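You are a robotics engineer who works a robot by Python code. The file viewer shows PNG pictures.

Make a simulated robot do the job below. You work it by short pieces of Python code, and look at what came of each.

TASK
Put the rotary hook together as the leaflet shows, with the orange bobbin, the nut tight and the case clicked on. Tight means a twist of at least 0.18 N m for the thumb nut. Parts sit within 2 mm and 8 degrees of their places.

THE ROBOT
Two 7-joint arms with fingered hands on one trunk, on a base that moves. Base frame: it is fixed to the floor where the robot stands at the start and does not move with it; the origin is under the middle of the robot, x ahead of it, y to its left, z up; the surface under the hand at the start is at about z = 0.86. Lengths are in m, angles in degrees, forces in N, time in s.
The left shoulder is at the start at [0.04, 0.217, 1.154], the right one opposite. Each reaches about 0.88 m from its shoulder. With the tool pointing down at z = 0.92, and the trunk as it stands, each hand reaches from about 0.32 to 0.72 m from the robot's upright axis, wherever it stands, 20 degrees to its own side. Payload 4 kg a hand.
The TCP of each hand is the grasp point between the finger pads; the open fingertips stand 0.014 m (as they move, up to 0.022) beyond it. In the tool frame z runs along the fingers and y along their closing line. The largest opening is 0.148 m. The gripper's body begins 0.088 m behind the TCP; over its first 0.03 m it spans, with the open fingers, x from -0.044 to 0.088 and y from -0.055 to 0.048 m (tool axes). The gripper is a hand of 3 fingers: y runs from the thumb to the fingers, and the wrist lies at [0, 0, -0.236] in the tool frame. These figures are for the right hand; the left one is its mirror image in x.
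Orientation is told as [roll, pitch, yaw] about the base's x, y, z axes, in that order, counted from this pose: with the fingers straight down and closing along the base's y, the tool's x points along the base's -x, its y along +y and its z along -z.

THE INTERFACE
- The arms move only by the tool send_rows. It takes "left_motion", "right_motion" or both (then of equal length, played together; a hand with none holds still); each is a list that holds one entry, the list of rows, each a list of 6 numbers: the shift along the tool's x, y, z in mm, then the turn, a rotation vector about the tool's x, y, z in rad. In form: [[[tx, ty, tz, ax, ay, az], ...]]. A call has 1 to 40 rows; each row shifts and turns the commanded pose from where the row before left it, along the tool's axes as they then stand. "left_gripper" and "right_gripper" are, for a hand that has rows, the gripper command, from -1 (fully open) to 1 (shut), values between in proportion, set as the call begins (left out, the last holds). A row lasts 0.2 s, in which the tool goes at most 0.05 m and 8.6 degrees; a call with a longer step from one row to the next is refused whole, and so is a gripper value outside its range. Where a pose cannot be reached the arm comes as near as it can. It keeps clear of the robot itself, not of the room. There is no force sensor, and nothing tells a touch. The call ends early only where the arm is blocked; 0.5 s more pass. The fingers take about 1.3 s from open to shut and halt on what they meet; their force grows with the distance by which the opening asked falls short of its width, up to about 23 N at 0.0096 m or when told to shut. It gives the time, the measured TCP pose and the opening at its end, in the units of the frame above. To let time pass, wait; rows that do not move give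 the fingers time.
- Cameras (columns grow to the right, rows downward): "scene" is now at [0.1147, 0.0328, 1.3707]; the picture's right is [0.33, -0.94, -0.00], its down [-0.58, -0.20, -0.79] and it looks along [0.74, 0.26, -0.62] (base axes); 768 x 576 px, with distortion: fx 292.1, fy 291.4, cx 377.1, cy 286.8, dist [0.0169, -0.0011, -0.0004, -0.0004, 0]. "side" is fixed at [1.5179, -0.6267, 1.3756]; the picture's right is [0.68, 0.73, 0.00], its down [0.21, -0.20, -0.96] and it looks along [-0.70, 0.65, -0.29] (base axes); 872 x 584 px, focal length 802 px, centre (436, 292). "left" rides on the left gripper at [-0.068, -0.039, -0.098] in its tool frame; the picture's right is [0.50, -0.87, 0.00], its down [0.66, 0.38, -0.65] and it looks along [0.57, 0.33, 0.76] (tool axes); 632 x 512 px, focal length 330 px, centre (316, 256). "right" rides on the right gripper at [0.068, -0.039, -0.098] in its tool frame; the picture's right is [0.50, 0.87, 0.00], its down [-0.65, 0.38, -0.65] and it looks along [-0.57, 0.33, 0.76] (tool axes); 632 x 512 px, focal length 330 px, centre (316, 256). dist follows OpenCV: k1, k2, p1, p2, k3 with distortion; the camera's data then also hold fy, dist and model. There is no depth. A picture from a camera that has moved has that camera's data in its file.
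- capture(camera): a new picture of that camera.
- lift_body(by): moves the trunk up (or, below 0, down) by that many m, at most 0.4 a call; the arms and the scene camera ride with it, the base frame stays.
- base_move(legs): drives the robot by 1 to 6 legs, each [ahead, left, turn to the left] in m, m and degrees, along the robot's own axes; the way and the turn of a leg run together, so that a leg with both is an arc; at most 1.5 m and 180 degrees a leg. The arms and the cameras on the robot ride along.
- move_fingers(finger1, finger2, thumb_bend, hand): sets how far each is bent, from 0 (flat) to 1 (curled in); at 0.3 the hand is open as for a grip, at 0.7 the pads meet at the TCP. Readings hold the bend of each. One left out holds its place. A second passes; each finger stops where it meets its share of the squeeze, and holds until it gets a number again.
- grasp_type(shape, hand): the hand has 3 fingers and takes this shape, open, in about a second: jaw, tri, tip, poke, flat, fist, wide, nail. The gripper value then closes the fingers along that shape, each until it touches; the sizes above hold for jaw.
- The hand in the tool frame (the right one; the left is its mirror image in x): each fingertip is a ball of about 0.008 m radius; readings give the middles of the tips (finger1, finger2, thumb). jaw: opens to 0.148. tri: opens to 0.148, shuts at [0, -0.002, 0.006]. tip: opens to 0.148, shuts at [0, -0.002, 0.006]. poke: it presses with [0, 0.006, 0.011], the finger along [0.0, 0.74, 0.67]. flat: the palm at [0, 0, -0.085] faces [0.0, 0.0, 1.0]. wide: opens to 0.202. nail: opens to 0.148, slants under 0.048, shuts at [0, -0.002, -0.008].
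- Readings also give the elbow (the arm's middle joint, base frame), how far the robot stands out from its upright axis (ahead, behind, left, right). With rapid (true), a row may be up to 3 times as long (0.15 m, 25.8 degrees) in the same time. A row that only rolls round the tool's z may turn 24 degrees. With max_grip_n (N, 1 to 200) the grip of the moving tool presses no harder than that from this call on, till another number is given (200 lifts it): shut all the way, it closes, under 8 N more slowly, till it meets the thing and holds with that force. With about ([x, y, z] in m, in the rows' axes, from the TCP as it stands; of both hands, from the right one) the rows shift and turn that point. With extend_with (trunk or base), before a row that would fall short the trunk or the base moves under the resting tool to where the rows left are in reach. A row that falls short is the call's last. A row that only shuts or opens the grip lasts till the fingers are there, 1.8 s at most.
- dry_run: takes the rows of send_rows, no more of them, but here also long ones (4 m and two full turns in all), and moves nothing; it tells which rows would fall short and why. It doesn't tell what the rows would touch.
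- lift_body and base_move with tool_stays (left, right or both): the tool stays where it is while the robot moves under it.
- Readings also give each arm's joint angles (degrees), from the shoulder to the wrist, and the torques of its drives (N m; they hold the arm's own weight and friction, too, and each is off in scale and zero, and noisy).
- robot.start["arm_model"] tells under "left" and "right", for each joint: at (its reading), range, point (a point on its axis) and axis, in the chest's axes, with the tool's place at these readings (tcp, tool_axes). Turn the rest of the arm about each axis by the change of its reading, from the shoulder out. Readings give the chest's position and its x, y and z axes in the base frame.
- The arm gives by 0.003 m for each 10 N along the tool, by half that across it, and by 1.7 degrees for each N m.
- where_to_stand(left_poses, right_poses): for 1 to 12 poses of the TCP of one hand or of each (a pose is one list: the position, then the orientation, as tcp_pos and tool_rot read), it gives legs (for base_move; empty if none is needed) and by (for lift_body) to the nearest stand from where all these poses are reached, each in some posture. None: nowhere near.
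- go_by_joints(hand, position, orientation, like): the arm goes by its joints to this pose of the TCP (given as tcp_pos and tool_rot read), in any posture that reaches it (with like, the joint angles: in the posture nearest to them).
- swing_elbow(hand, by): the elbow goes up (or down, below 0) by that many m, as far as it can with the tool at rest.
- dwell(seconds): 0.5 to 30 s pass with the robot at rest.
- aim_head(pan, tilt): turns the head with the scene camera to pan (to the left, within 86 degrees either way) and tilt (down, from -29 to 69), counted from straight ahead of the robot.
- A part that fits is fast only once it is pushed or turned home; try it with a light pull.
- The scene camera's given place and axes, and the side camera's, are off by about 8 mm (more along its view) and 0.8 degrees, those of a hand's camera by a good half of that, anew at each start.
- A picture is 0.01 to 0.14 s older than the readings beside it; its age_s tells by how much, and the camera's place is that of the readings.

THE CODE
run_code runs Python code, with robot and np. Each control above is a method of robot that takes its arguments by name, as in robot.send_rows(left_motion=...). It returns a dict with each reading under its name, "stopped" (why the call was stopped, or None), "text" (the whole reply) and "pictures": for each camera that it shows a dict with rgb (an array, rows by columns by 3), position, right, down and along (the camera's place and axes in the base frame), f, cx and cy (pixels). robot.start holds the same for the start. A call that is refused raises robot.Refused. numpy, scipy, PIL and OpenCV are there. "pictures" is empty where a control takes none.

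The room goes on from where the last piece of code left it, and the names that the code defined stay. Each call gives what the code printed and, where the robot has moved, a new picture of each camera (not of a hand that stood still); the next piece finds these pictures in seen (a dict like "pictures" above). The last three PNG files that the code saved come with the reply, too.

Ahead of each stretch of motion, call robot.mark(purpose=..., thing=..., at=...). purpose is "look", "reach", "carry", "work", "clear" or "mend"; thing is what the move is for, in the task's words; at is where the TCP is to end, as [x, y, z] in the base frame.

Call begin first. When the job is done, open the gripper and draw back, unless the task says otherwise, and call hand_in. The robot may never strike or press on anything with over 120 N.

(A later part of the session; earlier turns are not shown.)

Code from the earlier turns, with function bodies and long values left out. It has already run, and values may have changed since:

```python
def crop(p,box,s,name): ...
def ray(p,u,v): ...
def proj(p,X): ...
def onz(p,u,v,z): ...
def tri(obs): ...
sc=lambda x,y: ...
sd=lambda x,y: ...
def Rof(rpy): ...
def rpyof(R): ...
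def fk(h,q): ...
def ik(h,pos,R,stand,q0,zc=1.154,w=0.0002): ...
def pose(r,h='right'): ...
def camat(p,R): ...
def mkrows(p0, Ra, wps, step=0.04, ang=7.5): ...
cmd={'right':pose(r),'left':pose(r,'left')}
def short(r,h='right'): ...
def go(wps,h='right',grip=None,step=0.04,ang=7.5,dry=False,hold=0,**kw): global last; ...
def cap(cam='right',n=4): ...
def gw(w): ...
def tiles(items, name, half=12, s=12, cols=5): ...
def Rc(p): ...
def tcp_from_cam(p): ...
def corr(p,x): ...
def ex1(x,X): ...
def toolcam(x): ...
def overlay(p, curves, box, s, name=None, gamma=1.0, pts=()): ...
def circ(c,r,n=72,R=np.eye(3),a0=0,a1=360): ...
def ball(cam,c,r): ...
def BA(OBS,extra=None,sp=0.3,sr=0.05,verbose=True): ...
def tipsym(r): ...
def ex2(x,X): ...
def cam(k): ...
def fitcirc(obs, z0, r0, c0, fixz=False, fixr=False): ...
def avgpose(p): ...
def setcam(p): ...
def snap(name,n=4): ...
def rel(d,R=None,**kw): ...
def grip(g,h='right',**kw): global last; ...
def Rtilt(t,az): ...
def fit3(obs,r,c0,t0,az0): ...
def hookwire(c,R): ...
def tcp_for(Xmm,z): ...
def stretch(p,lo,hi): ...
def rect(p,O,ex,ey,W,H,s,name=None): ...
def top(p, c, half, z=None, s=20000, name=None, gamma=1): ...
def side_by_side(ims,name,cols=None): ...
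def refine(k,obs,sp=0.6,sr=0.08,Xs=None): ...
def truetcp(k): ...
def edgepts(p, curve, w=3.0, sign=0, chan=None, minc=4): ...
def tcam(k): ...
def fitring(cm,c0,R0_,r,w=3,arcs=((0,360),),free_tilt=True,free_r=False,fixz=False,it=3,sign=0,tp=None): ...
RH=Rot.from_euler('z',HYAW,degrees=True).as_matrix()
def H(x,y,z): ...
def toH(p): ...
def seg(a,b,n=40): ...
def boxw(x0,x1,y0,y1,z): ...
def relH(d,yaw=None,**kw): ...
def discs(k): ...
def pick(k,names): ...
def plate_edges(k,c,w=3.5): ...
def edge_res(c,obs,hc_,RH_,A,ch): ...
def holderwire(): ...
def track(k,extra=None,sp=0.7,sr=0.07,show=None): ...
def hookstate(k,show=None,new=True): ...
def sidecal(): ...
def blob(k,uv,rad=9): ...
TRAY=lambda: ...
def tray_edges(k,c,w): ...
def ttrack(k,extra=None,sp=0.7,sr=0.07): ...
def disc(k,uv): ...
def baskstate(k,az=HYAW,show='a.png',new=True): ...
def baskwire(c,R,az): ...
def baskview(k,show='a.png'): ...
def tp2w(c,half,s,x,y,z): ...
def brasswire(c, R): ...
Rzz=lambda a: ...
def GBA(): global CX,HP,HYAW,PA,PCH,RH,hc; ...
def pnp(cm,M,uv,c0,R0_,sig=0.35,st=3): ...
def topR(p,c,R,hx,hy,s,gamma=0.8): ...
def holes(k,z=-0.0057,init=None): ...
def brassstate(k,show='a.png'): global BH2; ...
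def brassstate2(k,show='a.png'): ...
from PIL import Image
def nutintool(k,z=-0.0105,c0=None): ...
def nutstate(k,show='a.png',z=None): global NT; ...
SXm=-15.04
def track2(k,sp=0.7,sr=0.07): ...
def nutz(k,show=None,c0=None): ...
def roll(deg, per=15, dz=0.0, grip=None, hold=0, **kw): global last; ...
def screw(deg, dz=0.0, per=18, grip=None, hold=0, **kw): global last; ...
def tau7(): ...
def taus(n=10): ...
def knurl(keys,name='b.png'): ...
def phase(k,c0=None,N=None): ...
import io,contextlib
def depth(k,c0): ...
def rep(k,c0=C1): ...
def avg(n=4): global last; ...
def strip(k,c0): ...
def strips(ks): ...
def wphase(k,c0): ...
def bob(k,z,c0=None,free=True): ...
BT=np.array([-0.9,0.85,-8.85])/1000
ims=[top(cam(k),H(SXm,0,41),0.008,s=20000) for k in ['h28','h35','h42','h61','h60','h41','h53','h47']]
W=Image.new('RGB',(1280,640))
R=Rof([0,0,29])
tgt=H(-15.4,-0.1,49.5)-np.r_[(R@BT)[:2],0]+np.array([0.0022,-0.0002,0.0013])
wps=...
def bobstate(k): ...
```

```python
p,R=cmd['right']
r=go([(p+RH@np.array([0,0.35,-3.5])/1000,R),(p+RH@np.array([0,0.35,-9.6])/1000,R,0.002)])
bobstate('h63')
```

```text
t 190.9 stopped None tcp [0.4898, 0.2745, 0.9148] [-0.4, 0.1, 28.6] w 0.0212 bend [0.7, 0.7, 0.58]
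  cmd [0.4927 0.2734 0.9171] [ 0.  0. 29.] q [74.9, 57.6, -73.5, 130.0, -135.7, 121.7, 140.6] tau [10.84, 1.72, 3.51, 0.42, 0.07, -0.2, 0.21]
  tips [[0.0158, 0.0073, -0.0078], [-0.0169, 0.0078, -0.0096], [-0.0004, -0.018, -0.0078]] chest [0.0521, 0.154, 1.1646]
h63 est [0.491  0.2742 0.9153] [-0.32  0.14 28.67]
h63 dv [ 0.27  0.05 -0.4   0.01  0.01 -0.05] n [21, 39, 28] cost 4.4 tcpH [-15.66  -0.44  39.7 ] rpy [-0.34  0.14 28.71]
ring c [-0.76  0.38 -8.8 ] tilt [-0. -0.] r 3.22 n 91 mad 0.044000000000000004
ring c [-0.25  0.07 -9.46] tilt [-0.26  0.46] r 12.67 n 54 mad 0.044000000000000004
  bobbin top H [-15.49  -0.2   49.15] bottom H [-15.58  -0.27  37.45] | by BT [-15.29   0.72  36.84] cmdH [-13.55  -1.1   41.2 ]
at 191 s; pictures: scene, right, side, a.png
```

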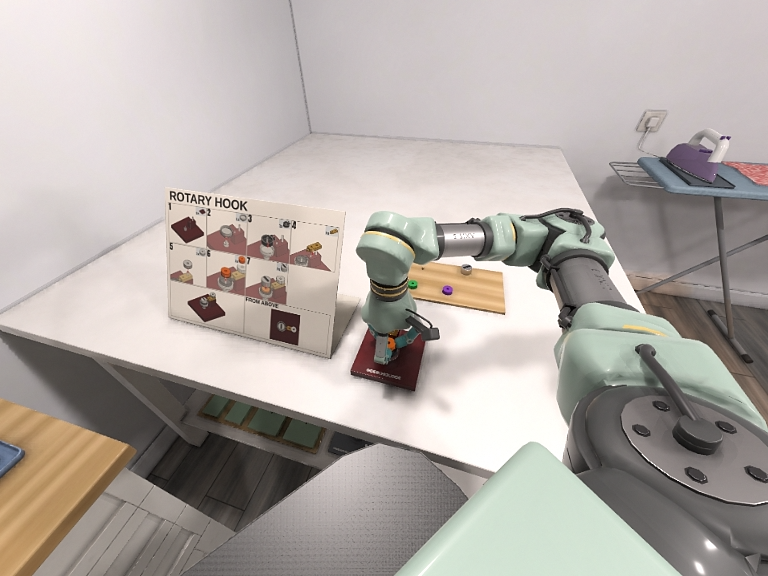

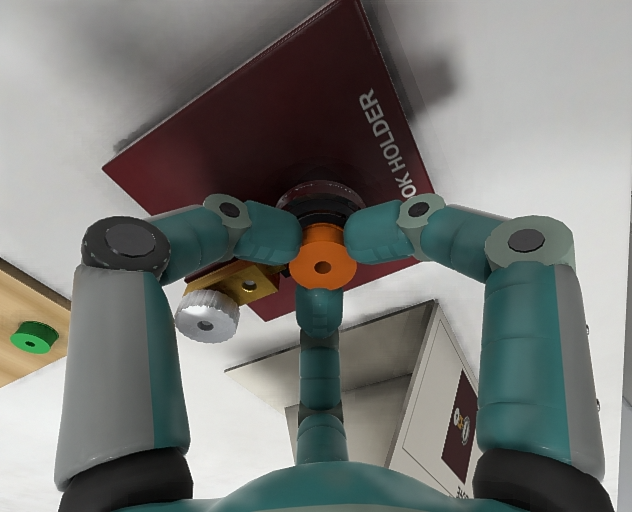

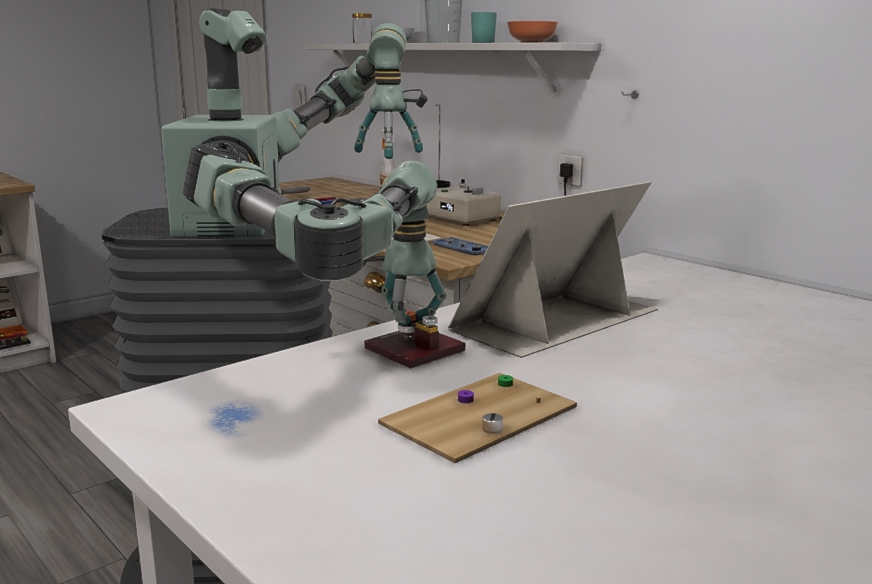

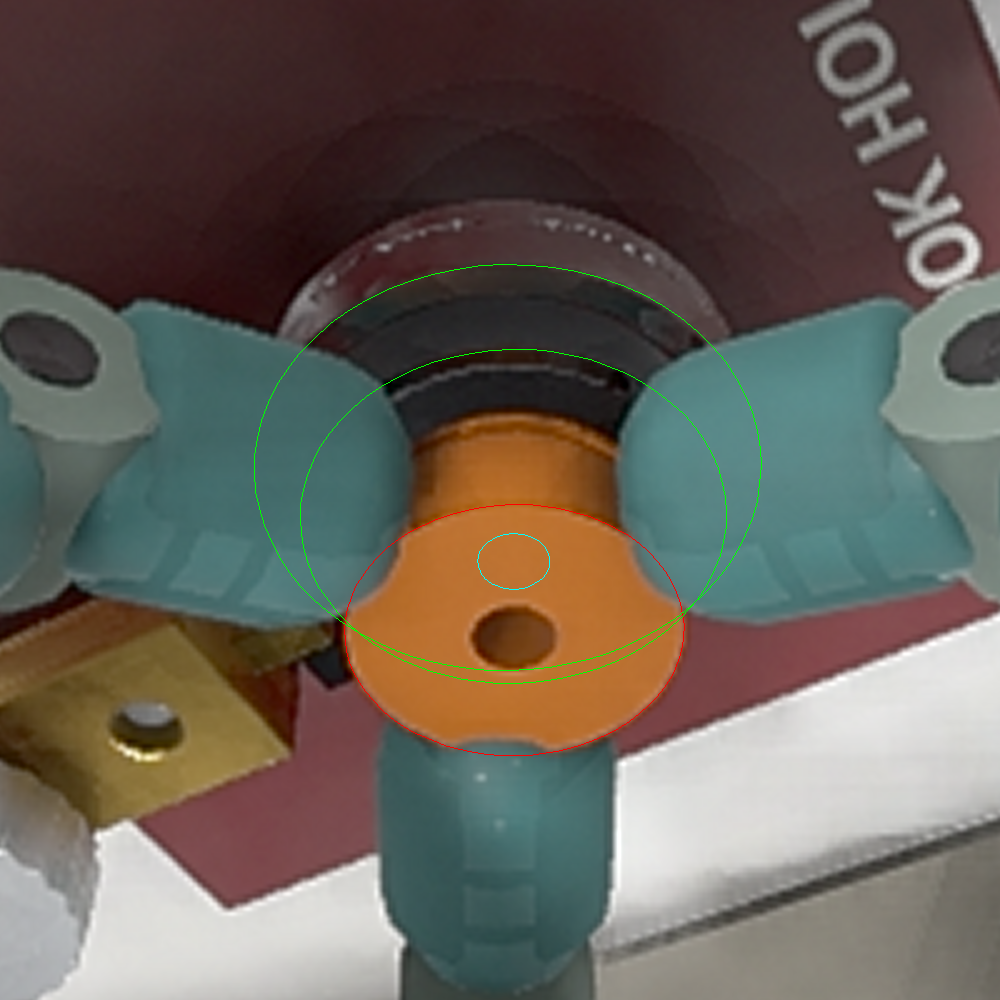

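```python
robot.mark(purpose='clear',thing='orange bobbin',at=[float(x) for x in H(SXm,0,70)])
r=grip(gw(0.038),max_grip_n=8)
snap('h64',3); t,R=track('h64')
overlay(cam('h64'),[(circ(H(-15.5,0,36.7),0.01267),'red'),(circ(H(-15.5,0,36),0.0172),'lime'),(circ(H(-15.04,0,30),0.02113),'lime'),(circ(H(-15.5,0,40),0.00285),'cyan')],(220,140,420,340),5,'a.png',0.7)
```

```text
t 192.2 stopped None tcp [0.4897, 0.274, 0.9145] [-0.4, 0.2, 28.9] w 0.0369 bend [0.64, 0.64, 0.53]
  cmd [0.4927 0.2734 0.9171] [ 0.  0. 29.] q [74.8, 57.7, -73.5, 130.1, -135.7, 121.6, 140.7] tau [11.04, 1.33, 3.64, 0.21, 0.18, -0.1, 0.18]
  tips [[0.0237, 0.012, -0.0081], [-0.0236, 0.0127, -0.008], [-0.0012, -0.0267, -0.0081]] chest [0.0521, 0.1539, 1.1646]
h64 est [0.4909 0.2737 0.915 ] [-0.31  0.17 28.82]
h64 dv [ 0.22 -0.07 -0.27 -0.01  0.    0.  ] n [19, 49, 24] cost 3.7 tcpH [-15.65  -0.93  39.28] rpy [-0.3   0.17 28.82]
at 192 s; pictures: scene, right, side, a.png
```

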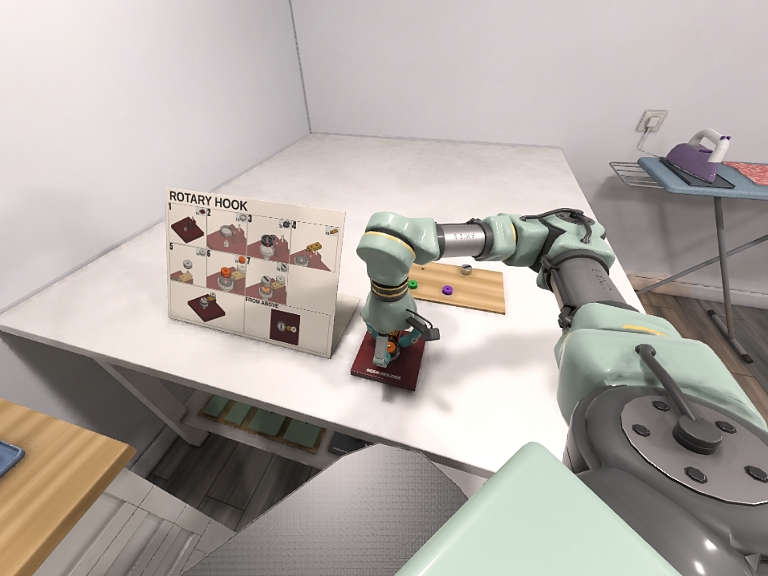

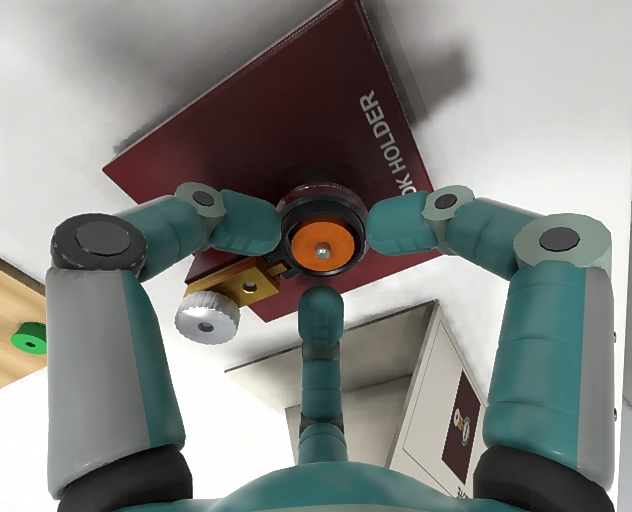

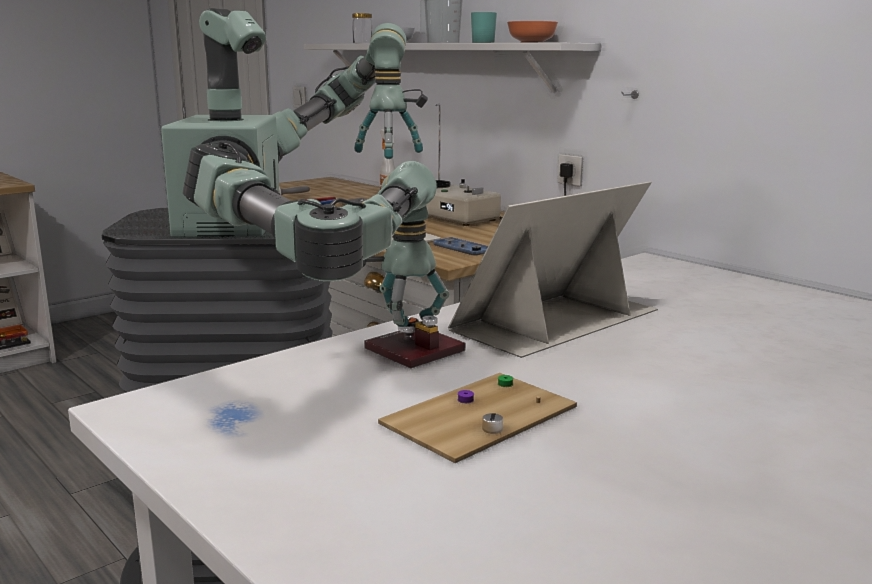

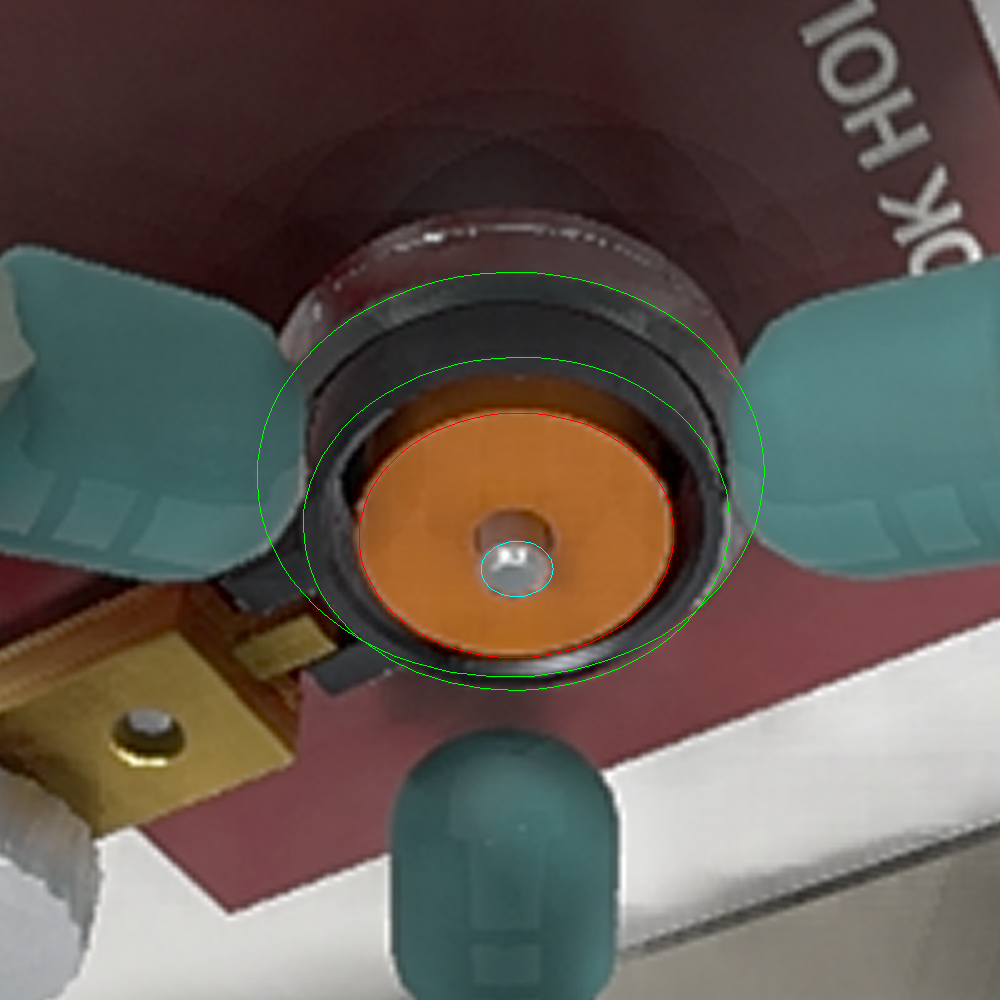

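```python
for zz in (0.882,0.883,0.884):
    out=[]
    for k,arcs in [('t4',((0,100),(250,360))),('t6',((0,60),(200,360))),('t22',((0,30),(230,360))),('t23',((0,30),(230,360))),('t13',((0,150),))]:
        with contextlib.redirect_stdout(io.StringIO()):
            c,_,rr,pts=fitring(cam(k),np.array([0.8257,0.1376,zz]),np.eye(3),0.014,w=3,arcs=arcs,free_tilt=False,free_r=True,fixz=True)
        out.append((k,(c[:2]*1000).round(2).tolist(),round(float(rr)*1000,2)))
    print(zz,out)
def latch(cm,c,z,half=0.0125):
    im=np.array(top(cm,c,half,z,s=10000)).astype(float)[:,:,:3]; n=im.shape[0]
    yy,xx=np.mgrid[:n,:n]; x=(xx+0.5-n/2)/10; y=-(yy+0.5-n/2)/10; g=im.mean(2); inside=np.hypot(x,y)<12.0
    lo,hi=np.percentile(g[inside],8),np.percentile(g[inside],45)
    m=(g<(lo+hi)/2)&inside
    from scipy.ndimage import label,binary_closing
    L,nn=label(binary_closing(m,iterations=3)); m=L==(np.argmax(np.bincount(L.ravel())[1:])+1)
    P=np.c_[x[m],y[m]]; mu=P.mean(0); w,v=np.linalg.eigh(np.cov((P-mu).T))
    return round(float(np.degrees(np.arctan2(v[1,1],v[0,1]))%180),1),mu.round(2),np.sqrt(12*w).round(1)
for k in ['t4','t6','t13']: print(k,latch(cam(k),[0.8257,0.1376,0.885],0.885))
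```

```text
Traceback (most recent call last):
  File "code133", line 5, in <module>
    c,_,rr,pts=fitring(cam(k),np.array([0.8257,0.1376,zz]),np.eye(3),0.014,w=3,arcs=arcs,free_tilt=False,free_r=True,fixz=True)
               ~~~~~~~^^^^^^^^^^^^^^^^^^^^^^^^^^^^^^^^^^^^^^^^^^^^^^^^^^^^^^^^^^^^^^^^^^^^^^^^^^^^^^^^^^^^^^^^^^^^^^^^^^^^^^^^^
  File "code32", line 26, in fitring
    pts=np.concatenate([edgepts(cm,proj(cm,circ(c,r,n=max(4,int((b-a)/4)),R=R,a0=a,a1=b)),w if k==0 else min(w,2),sign) for a,b in arcs])
ValueError: all the input arrays must have same number of dimensions, but the array at index 0 has 1 dimension(s) and the array at index 1 has 2 dimension(s)
at 192 s; pictures: none, as the robot has not moved
```

```python
for zz in (0.882,0.883,0.884):
    out=[]
    for k,arcs in [('t4',((-110,100),)),('t6',((-160,60),)),('t22',((-130,20),)),('t23',((-130,20),)),('t13',((0,150),))]:
        try:
            with contextlib.redirect_stdout(io.StringIO()):
                c,_,rr,pts=fitring(cam(k),np.array([0.8257,0.1376,zz]),np.eye(3),0.014,w=4,arcs=arcs,free_tilt=False,free_r=True,fixz=True)
            out.append((k,(c[:2]*1000).round(2).tolist(),round(float(rr)*1000,2)))
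        except Exception as e: out.append((k,None))
    print(zz,out)
def latch(cm,c,z,half=0.0125):
    im=np.array(top(cm,c,half,z,s=10000)).astype(float)[:,:,:3]; n=im.shape[0]
    yy,xx=np.mgrid[:n,:n]; x=(xx+0.5-n/2)/10; y=-(yy+0.5-n/2)/10; g=im.mean(2); inside=np.hypot(x,y)<11.6
    lo,hi=np.percentile(g[inside],8),np.percentile(g[inside],45)
    m=(g<(lo+hi)/2)&inside
    from scipy.ndimage import label,binary_closing,binary_fill_holes
    L,nn=label(binary_fill_holes(binary_closing(m,iterations=4))); m=L==(np.argmax(np.bincount(L.ravel())[1:])+1)
    P=np.c_[x[m],y[m]]; mu=P.mean(0); w,v=np.linalg.eigh(np.cov((P-mu).T))
    return round(float(np.degrees(np.arctan2(v[1,1],v[0,1]))%180),1),mu.round(2),np.sqrt(12*w).round(1)
for k in ['t4','t6','t13']: print(k,latch(cam(k),[0.8257,0.1376,0.885],0.885))
```

```text
0.882 [('t4', [826.68, 137.18], 14.46), ('t6', [827.04, 136.69], 14.32), ('t22', [826.83, 136.63], 13.8), ('t23', [826.26, 138.08], 15.12), ('t13', [826.75, 137.73], 14.59)]
0.883 [('t4', [826.07, 137.32], 14.38), ('t6', [826.2, 137.16], 14.2), ('t22', [826.25, 137.51], 14.38), ('t23', [825.93, 138.16], 14.93), ('t13', [826.29, 136.88], 14.47)]
0.884 [('t4', [825.45, 137.46], 14.3), ('t6', [825.35, 137.62], 14.09), ('t22', [825.94, 137.59], 14.25), ('t23', [825.52, 138.24], 14.75), ('t13', [825.83, 136.02], 14.35)]
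t4 (126.9, array([ 0.04, -0.25]), array([ 5.9, 21.9]))
t6 (127.0, array([-0.32,  0.03]), array([ 6.1, 22.2]))
t13 (127.2, array([ 0.02, -1.11]), array([ 6.5, 21.2]))
at 192 s; pictures: none, as the robot has not moved
```

```python
CS=np.array([0.8262,0.1372,0.883])
robot.mark(purpose='reach',thing='case',at=[0.8262,0.1372,0.8725])
p,R0c=cmd['right']; R=Rof([0,0,67])
wps=[(p+[0,0,0.034],Rof([0,0,30]),0.017),(np.array([0.57,0.25,0.962]),Rof([0,0,38])),(np.array([0.80,0.148,0.94]),Rof([0,0,64])),(np.r_[CS[:2]+[0.0024,-0.0005],0.9],R,0.025)]
go(wps,dry=True)
r=go(wps)
snap('t30',4); t,Rt=ttrack('t30')
c,_,rr,pts=fitring(cam('t30'),CS,np.eye(3),0.01435,w=3,free_tilt=False,free_r=True,fixz=True)
print(latch(cam('t30'),c,0.8845),'in tool',(Rt.T@(c-t)*1000).round(2))
overlay(cam('t30'),[(circ(c,rr),'red'),(circ(c-[0,0,0.0184],rr),'red')],(230,140,410,320),5.5,'a.png',0.8)
```

```text
15 every row is in reach
right fingertips at the last pose, as now bent (base frame): [[0.805, 0.12, 0.907], [0.823, 0.164, 0.907], [0.85, 0.126, 0.907]]
t 196.5 stopped None tcp [0.8258, 0.1373, 0.8978] [-0.2, 0.1, 66.9] w 0.0368 bend [0.64, 0.64, 0.53]
  cmd [0.8286 0.1367 0.9   ] [ 0.  0. 67.] q [82.6, 67.1, -83.6, 60.2, -126.4, 106.8, 32.5] tau [12.08, 0.99, 3.44, -0.45, 0.03, -0.06, 0.09]
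  tips [[0.0237, 0.012, -0.0081], [-0.0227, 0.0132, -0.0083], [-0.0012, -0.0267, -0.0081]] chest [0.054, 0.1542, 1.1644]
t30 est [0.826  0.1376 0.8987] [-0.18  0.06 66.91]
t30 dv [-0.15 -0.65 -0.24  0.02  0.    0.05] n [45, 58, 24] 2 cost 7.9 tcp [826.24 136.9  898.46] rpy [-0.16  0.09 66.87] cmd-tcp [ 2.36 -0.2   1.54]
ring c [826.68 137.55 883.  ] tilt [-0. -0.] r 13.94 n 82 mad 0.16000000000000003
(126.7, array([-0.22, -0.73]), array([ 5.9, 21.7])) in tool [-0.8  -0.11 15.46]
at 196 s; pictures: scene, right, side, a.png
```

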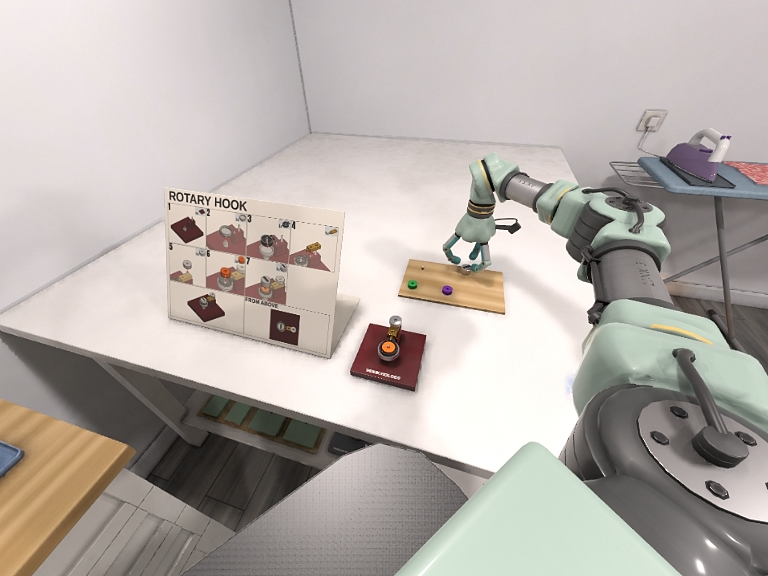

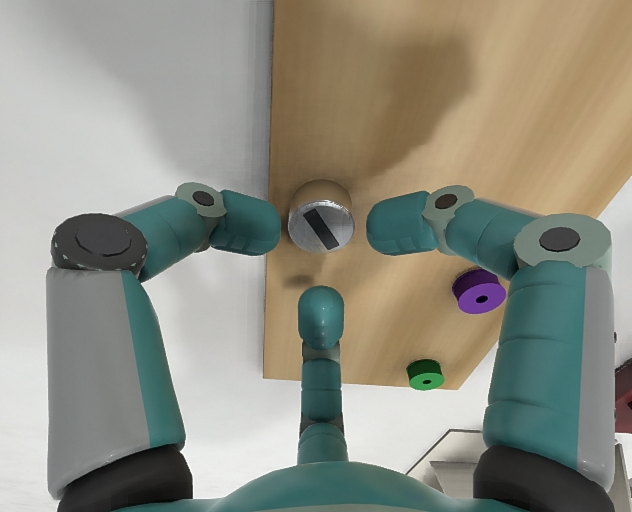

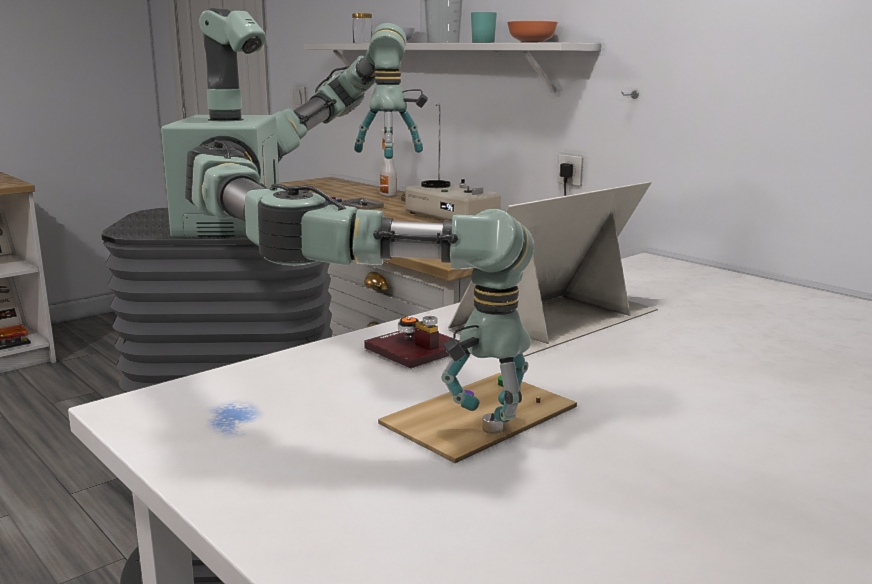

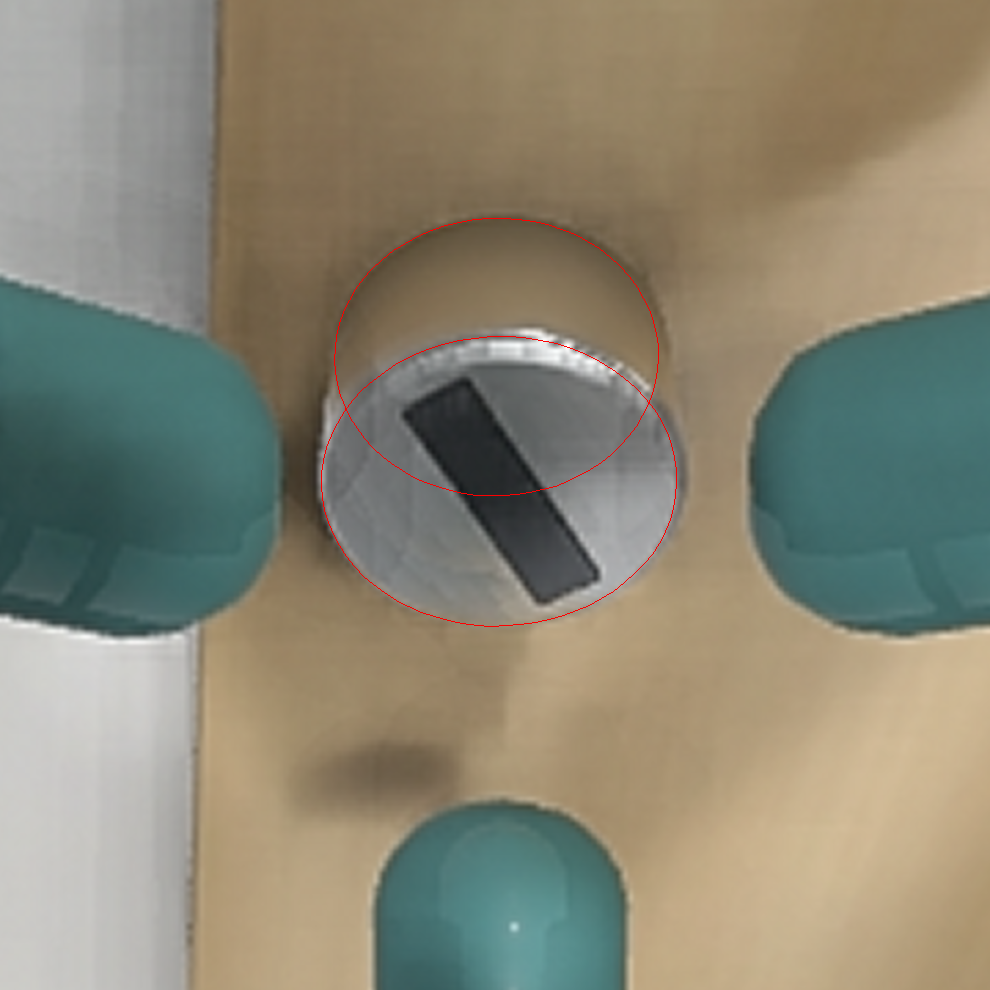

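```python
r=rel([-0.0003,0,-0.0264],step=0.009)
snap('t31',4); t,Rt=ttrack('t31')
def latchcorners(k,c,z,az):
    # fit the four edges of the latch top in the plane z
    cm=cam(k) if isinstance(k,str) else k
    return latch(cm,c,z)
for zz in (0.884,0.885,0.886):
    print(zz,[(k,latch(cam(k),[0.8262,0.1372,zz],zz)[1].tolist()) for k in ['t4','t6','t30','t31']])
overlay(cam('t31'),[(circ(np.r_[CS[:2],0.8825],0.0144),'red'),(circ(np.r_[CS[:2],0.8646],0.0144),'red')],(230,170,410,350),5.5,'a.png',0.8)
p=cap('side',4)
Image.fromarray(np.clip(p['rgb'],0,255).astype(np.uint8)).crop((435,375,555,455)).resize((960,640),Image.BICUBIC).save('b.png')
```

```text
t 197.5 stopped None tcp [0.8259, 0.1375, 0.872] [-0.2, 0.1, 66.9] w 0.0368 bend [0.64, 0.64, 0.53]
  cmd [0.8283 0.1367 0.8736] [ 0.  0. 67.] q [79.0, 66.7, -81.9, 59.8, -125.4, 103.9, 33.7] tau [11.25, 1.85, 3.8, 0.19, 0.14, -0.26, 0.17]
  tips [[0.0237, 0.012, -0.0081], [-0.0227, 0.0132, -0.0083], [-0.0012, -0.0267, -0.0081]] chest [0.0537, 0.1532, 1.1587]
t31 est [0.8262 0.1372 0.8721] [-0.13  0.1  66.92]
t31 dv [ 0.45 -0.25 -0.14  0.01  0.02  0.03] n [45, 57, 7] 1 cost 2.9 tcp [825.75 136.87 871.99] rpy [-0.11  0.13 66.9 ] cmd-tcp [ 2.55 -0.17  1.61]
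0.884 [('t4', [0.17, 0.0]), ('t6', [0.03, -0.04]), ('t30', [0.21, -0.03]), ('t31', [0.2, -0.07])]
0.885 [('t4', [-0.45, 0.15]), ('t6', [-0.67, 0.24]), ('t30', [0.3, -0.71]), ('t31', [0.19, -0.79])]
0.886 [('t4', [-0.97, 0.17]), ('t6', [-1.27, 0.39]), ('t30', [0.26, -1.21]), ('t31', [0.12, -1.43])]
at 197 s; pictures: scene, right, side, a.png, b.png
```

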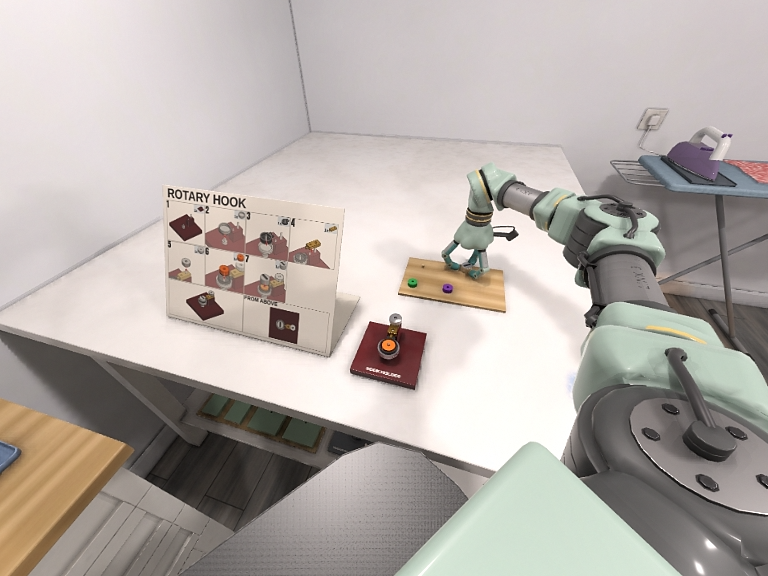

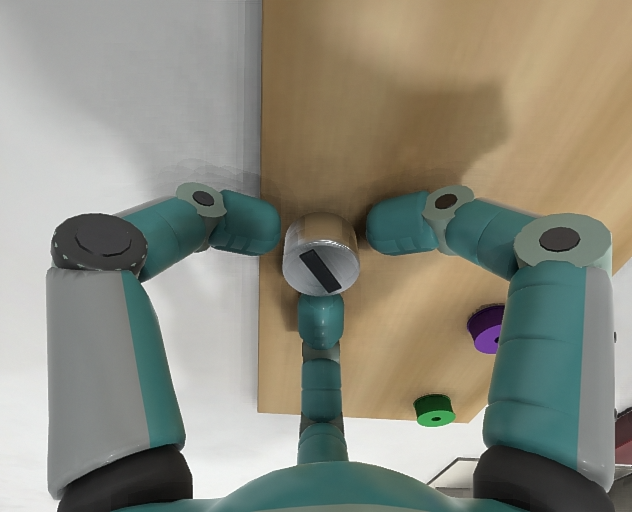

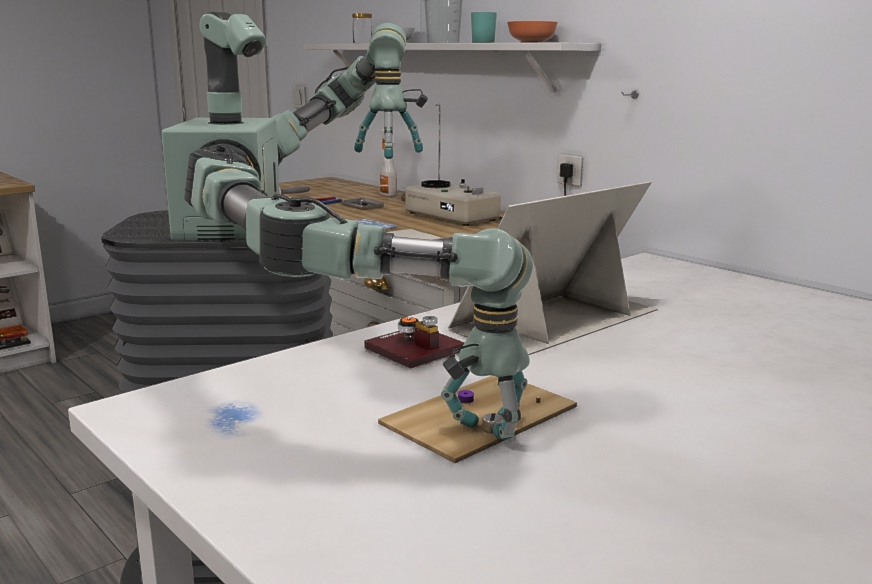

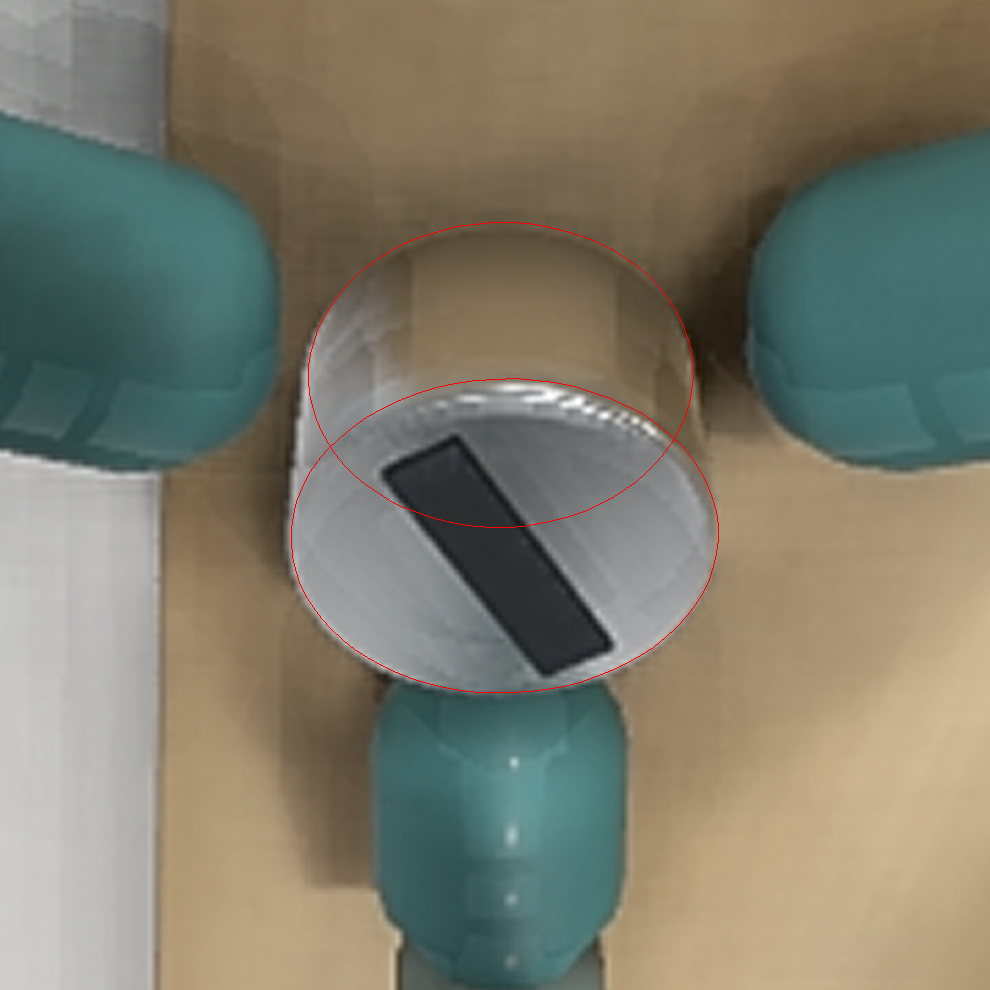

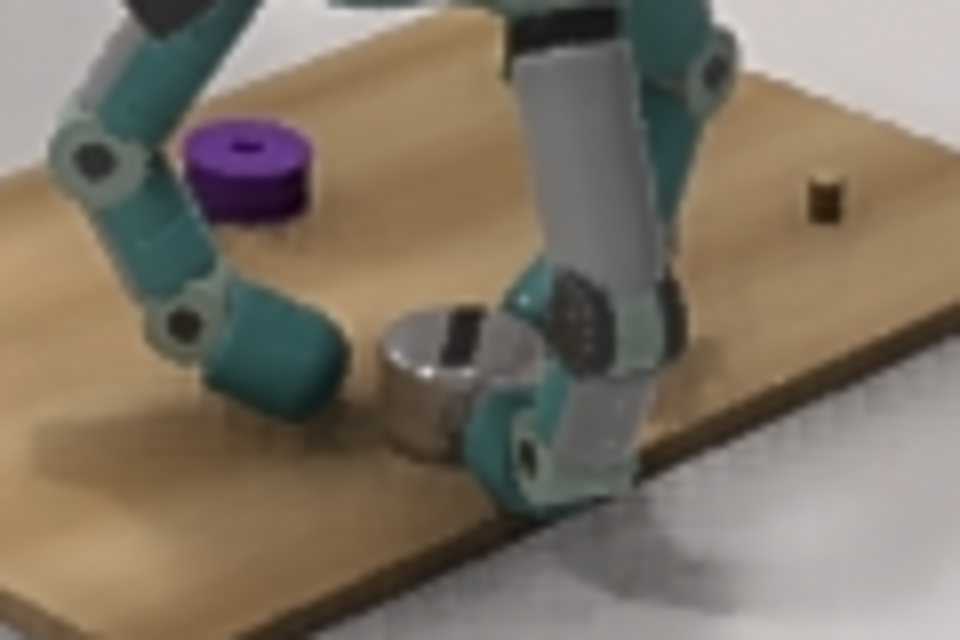

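```python
r=grip(gw(0.020),max_grip_n=6)
r=robot.send_rows(right_motion=[[[0.]*6]]) if r['right_grip_width']>0.0275 else r
last=r; print(r['right_grip_width'])
def latchtool(k,z,c0=(0,0)):
    # latch in the tool frame (x right, y up in the rectified picture = tool x, y)
    tc=tcam(k); return latch(tc,[c0[0],c0[1],z],z)
snap('t32',3); t,Rt=ttrack('t32'); zl=t[2]-0.8839; print(zl,latchtool('t32',zl))
robot.mark(purpose='carry',thing='case',at=[float(x) for x in H(SXm,0,40)])
if r['right_grip_width']<0.0275:
    r=rel([0,0,0.012],step=0.006)
    snap('t33',3); t,Rt=ttrack('t33'); L=latchtool('t33',zl); print(L)
    c=np.r_[L[1]/1000,zl]
    overlay(tcam('t33'),[(circ(c+[0,0,0.0014],0.0144),'red'),(circ(c+[0,0,0.0193],0.0144),'red')],(230,170,410,350),5.5,'a.png',0.8)
```

```text
t 198.6 stopped None tcp [0.8259, 0.1377, 0.8719] [-0.2, 0.1, 66.9] w 0.0264 bend [0.69, 0.69, 0.56]
  cmd [0.8283 0.1367 0.8736] [ 0.  0. 67.] q [79.0, 66.7, -81.9, 59.9, -125.4, 103.9, 33.7] tau [11.11, 2.66, 3.53, -0.09, 0.11, -0.16, 0.17]
  tips [[0.0176, 0.0102, -0.0092], [-0.0184, 0.0096, -0.0089], [-0.0004, -0.0211, -0.0084]] chest [0.0537, 0.1532, 1.1587]
0.0264
t32 est [0.8262 0.1374 0.872 ] [-0.14  0.09 66.91]
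t32 dv [ 0.47 -0.2   0.01  0.01  0.02  0.04] n [45, 58, 8] 1 cost 3.1 tcp [825.71 137.16 871.82] rpy [-0.11  0.12 66.9 ] cmd-tcp [ 2.59 -0.46  1.78]
-0.012080977918155877 (121.3, array([-0.85,  0.17]), array([ 6.1, 21.6]))
t 199.5 stopped None tcp [0.8248, 0.1375, 0.8848] [-0.2, 0.1, 66.9] w 0.0265 bend [0.69, 0.69, 0.56]
  cmd [0.8283 0.1367 0.8856] [ 0.  0. 67.] q [80.7, 67.0, -82.3, 60.3, -126.3, 105.8, 33.0] tau [12.24, 2.27, 3.11, 0.29, 0.03, -0.04, 0.08]
  tips [[0.0176, 0.0102, -0.0092], [-0.0184, 0.0096, -0.0089], [-0.0004, -0.0211, -0.0084]] chest [0.0536, 0.1533, 1.1587]
t33 est [0.8257 0.1374 0.8845] [-0.1   0.07 66.89]
t33 dv [ 0.05 -0.67  0.39  0.01 -0.02  0.02] n [45, 50, 15] 1 cost 3.4 tcp [825.67 137.17 883.78] rpy [-0.11  0.08 66.86] cmd-tcp [ 2.63 -0.47  1.82]
(121.3, array([-0.85,  0.13]), array([ 6.1, 21.7]))
at 199 s; pictures: scene, right, side, a.png
```

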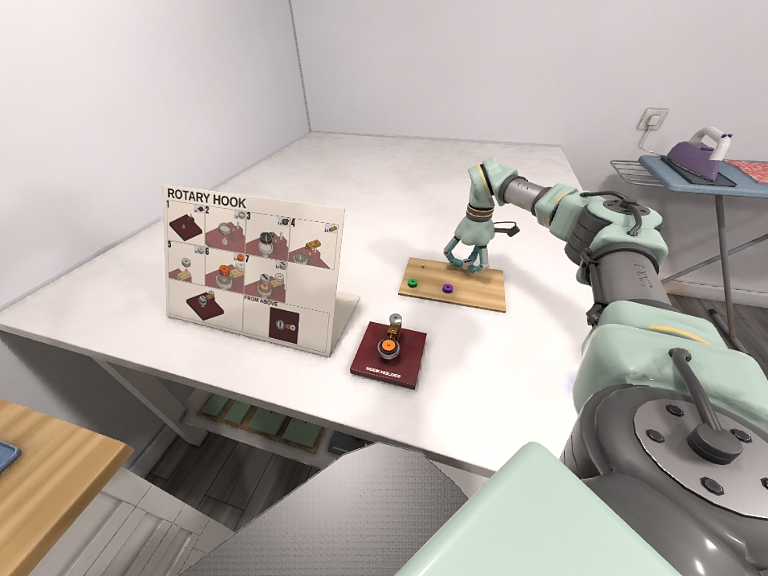

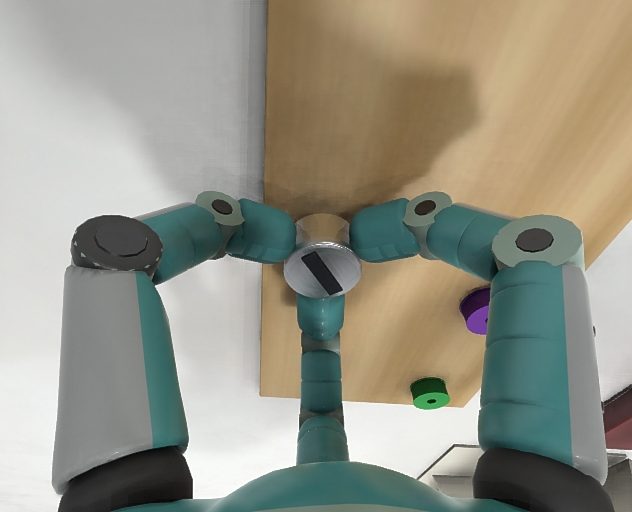

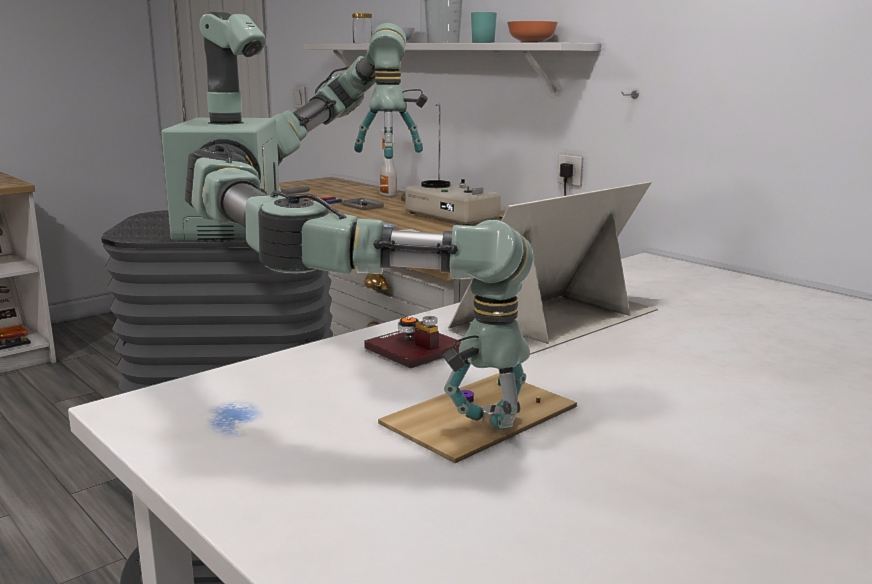

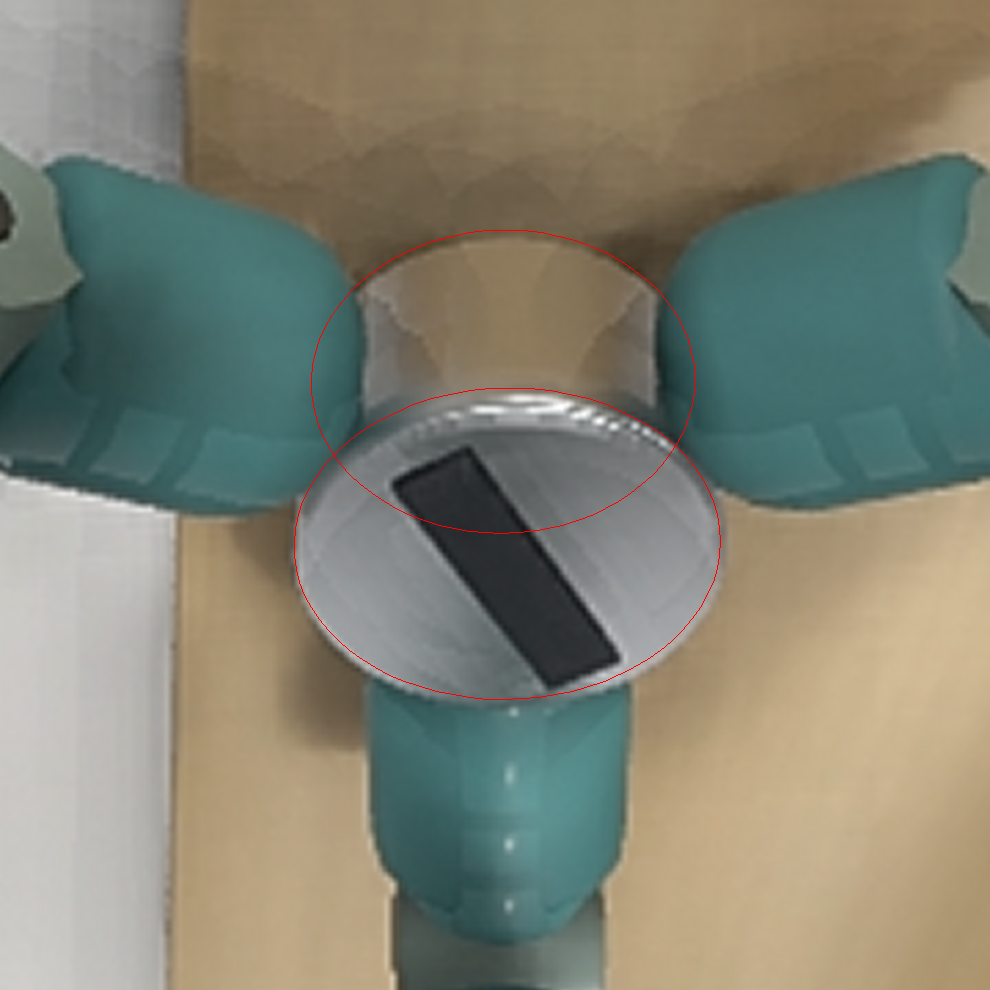

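```python
CT=np.array([-0.85,0.15,-12.08])/1000
R=Rof([0,0,30.3])
tgt=H(-15.5,0,48.3)-np.r_[(R@CT)[:2],0]+np.array([0.0021,-0.0004,0.0014])
wps=[(np.array([0.815,0.143,0.92]),Rof([0,0,65]),0.02),(np.array([0.73,0.18,0.958]),Rof([0,0,55])),(np.array([0.497,0.271,0.958]),Rof([0,0,32]),0.035),(tgt,R,0.012)]
go(wps,dry=True)
r=go(wps)
def casestate(k):
    snap(k,3); t,R=track(k); L=latchtool(k,CT[2]); c=np.r_[L[1]/1000,CT[2]]
    print('  latch',L,'world az %.1f'%((180+rpyof(R)[2]-L[0])%180),'top H',toH(t+R@c).round(2),'bottom H',toH(t+R@(c+[0,0,0.0193])).round(2),'cmdH',toH(cmd['right'][0]).round(2))
    overlay(cam(k),[(circ(t+R@(c+[0,0,0.0014]),0.0144),'red'),(circ(t+R@(c+[0,0,0.0193]),0.0144),'red'),(circ(H(-15.5,0,36),0.0172),'lime'),(circ(H(-15.5,0,36),0.0151),'lime'),(circ(H(-15.04,0,30),0.02113),'lime'),(circ(H(-15.5,0,36.7),0.01267),'cyan')],(220,140,420,340),5,'a.png',0.7)
casestate('h65')
```

```text
16 every row is in reach
right fingertips at the last pose, as now bent (base frame): [[0.469, 0.274, 0.933], [0.5, 0.292, 0.933], [0.5, 0.256, 0.933]]
t 203.8 stopped None tcp [0.4898, 0.2747, 0.9251] [0.0, 0.2, 30.3] w 0.0258 bend [0.69, 0.69, 0.56]
  cmd [0.4922 0.2736 0.9256] [ 0.   0.  30.3] q [76.1, 57.5, -70.6, 130.2, -134.8, 125.2, 137.5] tau [10.51, 1.6, 3.59, -0.11, 0.17, -0.22, 0.09]
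  tips [[0.0185, 0.009, -0.0084], [-0.0187, 0.0093, -0.0086], [-0.0004, -0.0211, -0.0084]] chest [0.0532, 0.1536, 1.1546]
h65 est [0.4898 0.2739 0.9252] [-0.    0.15 30.33]
h65 dv [ 0.28 -0.33  0.71 -0.01  0.    0.05] n [25, 22, 30] cost 1.9 tcpH [-16.57  -0.39  48.57] rpy [ 0.03  0.16 30.3 ]
  latch (121.4, array([-0.99, -0.23]), array([ 6.1, 22.1])) world az 88.9 top H [-15.57  -0.06  60.64] bottom H [-15.62  -0.08  41.34] cmdH [-14.04  -0.93  49.7 ]
at 204 s; pictures: scene, right, side, a.png
```

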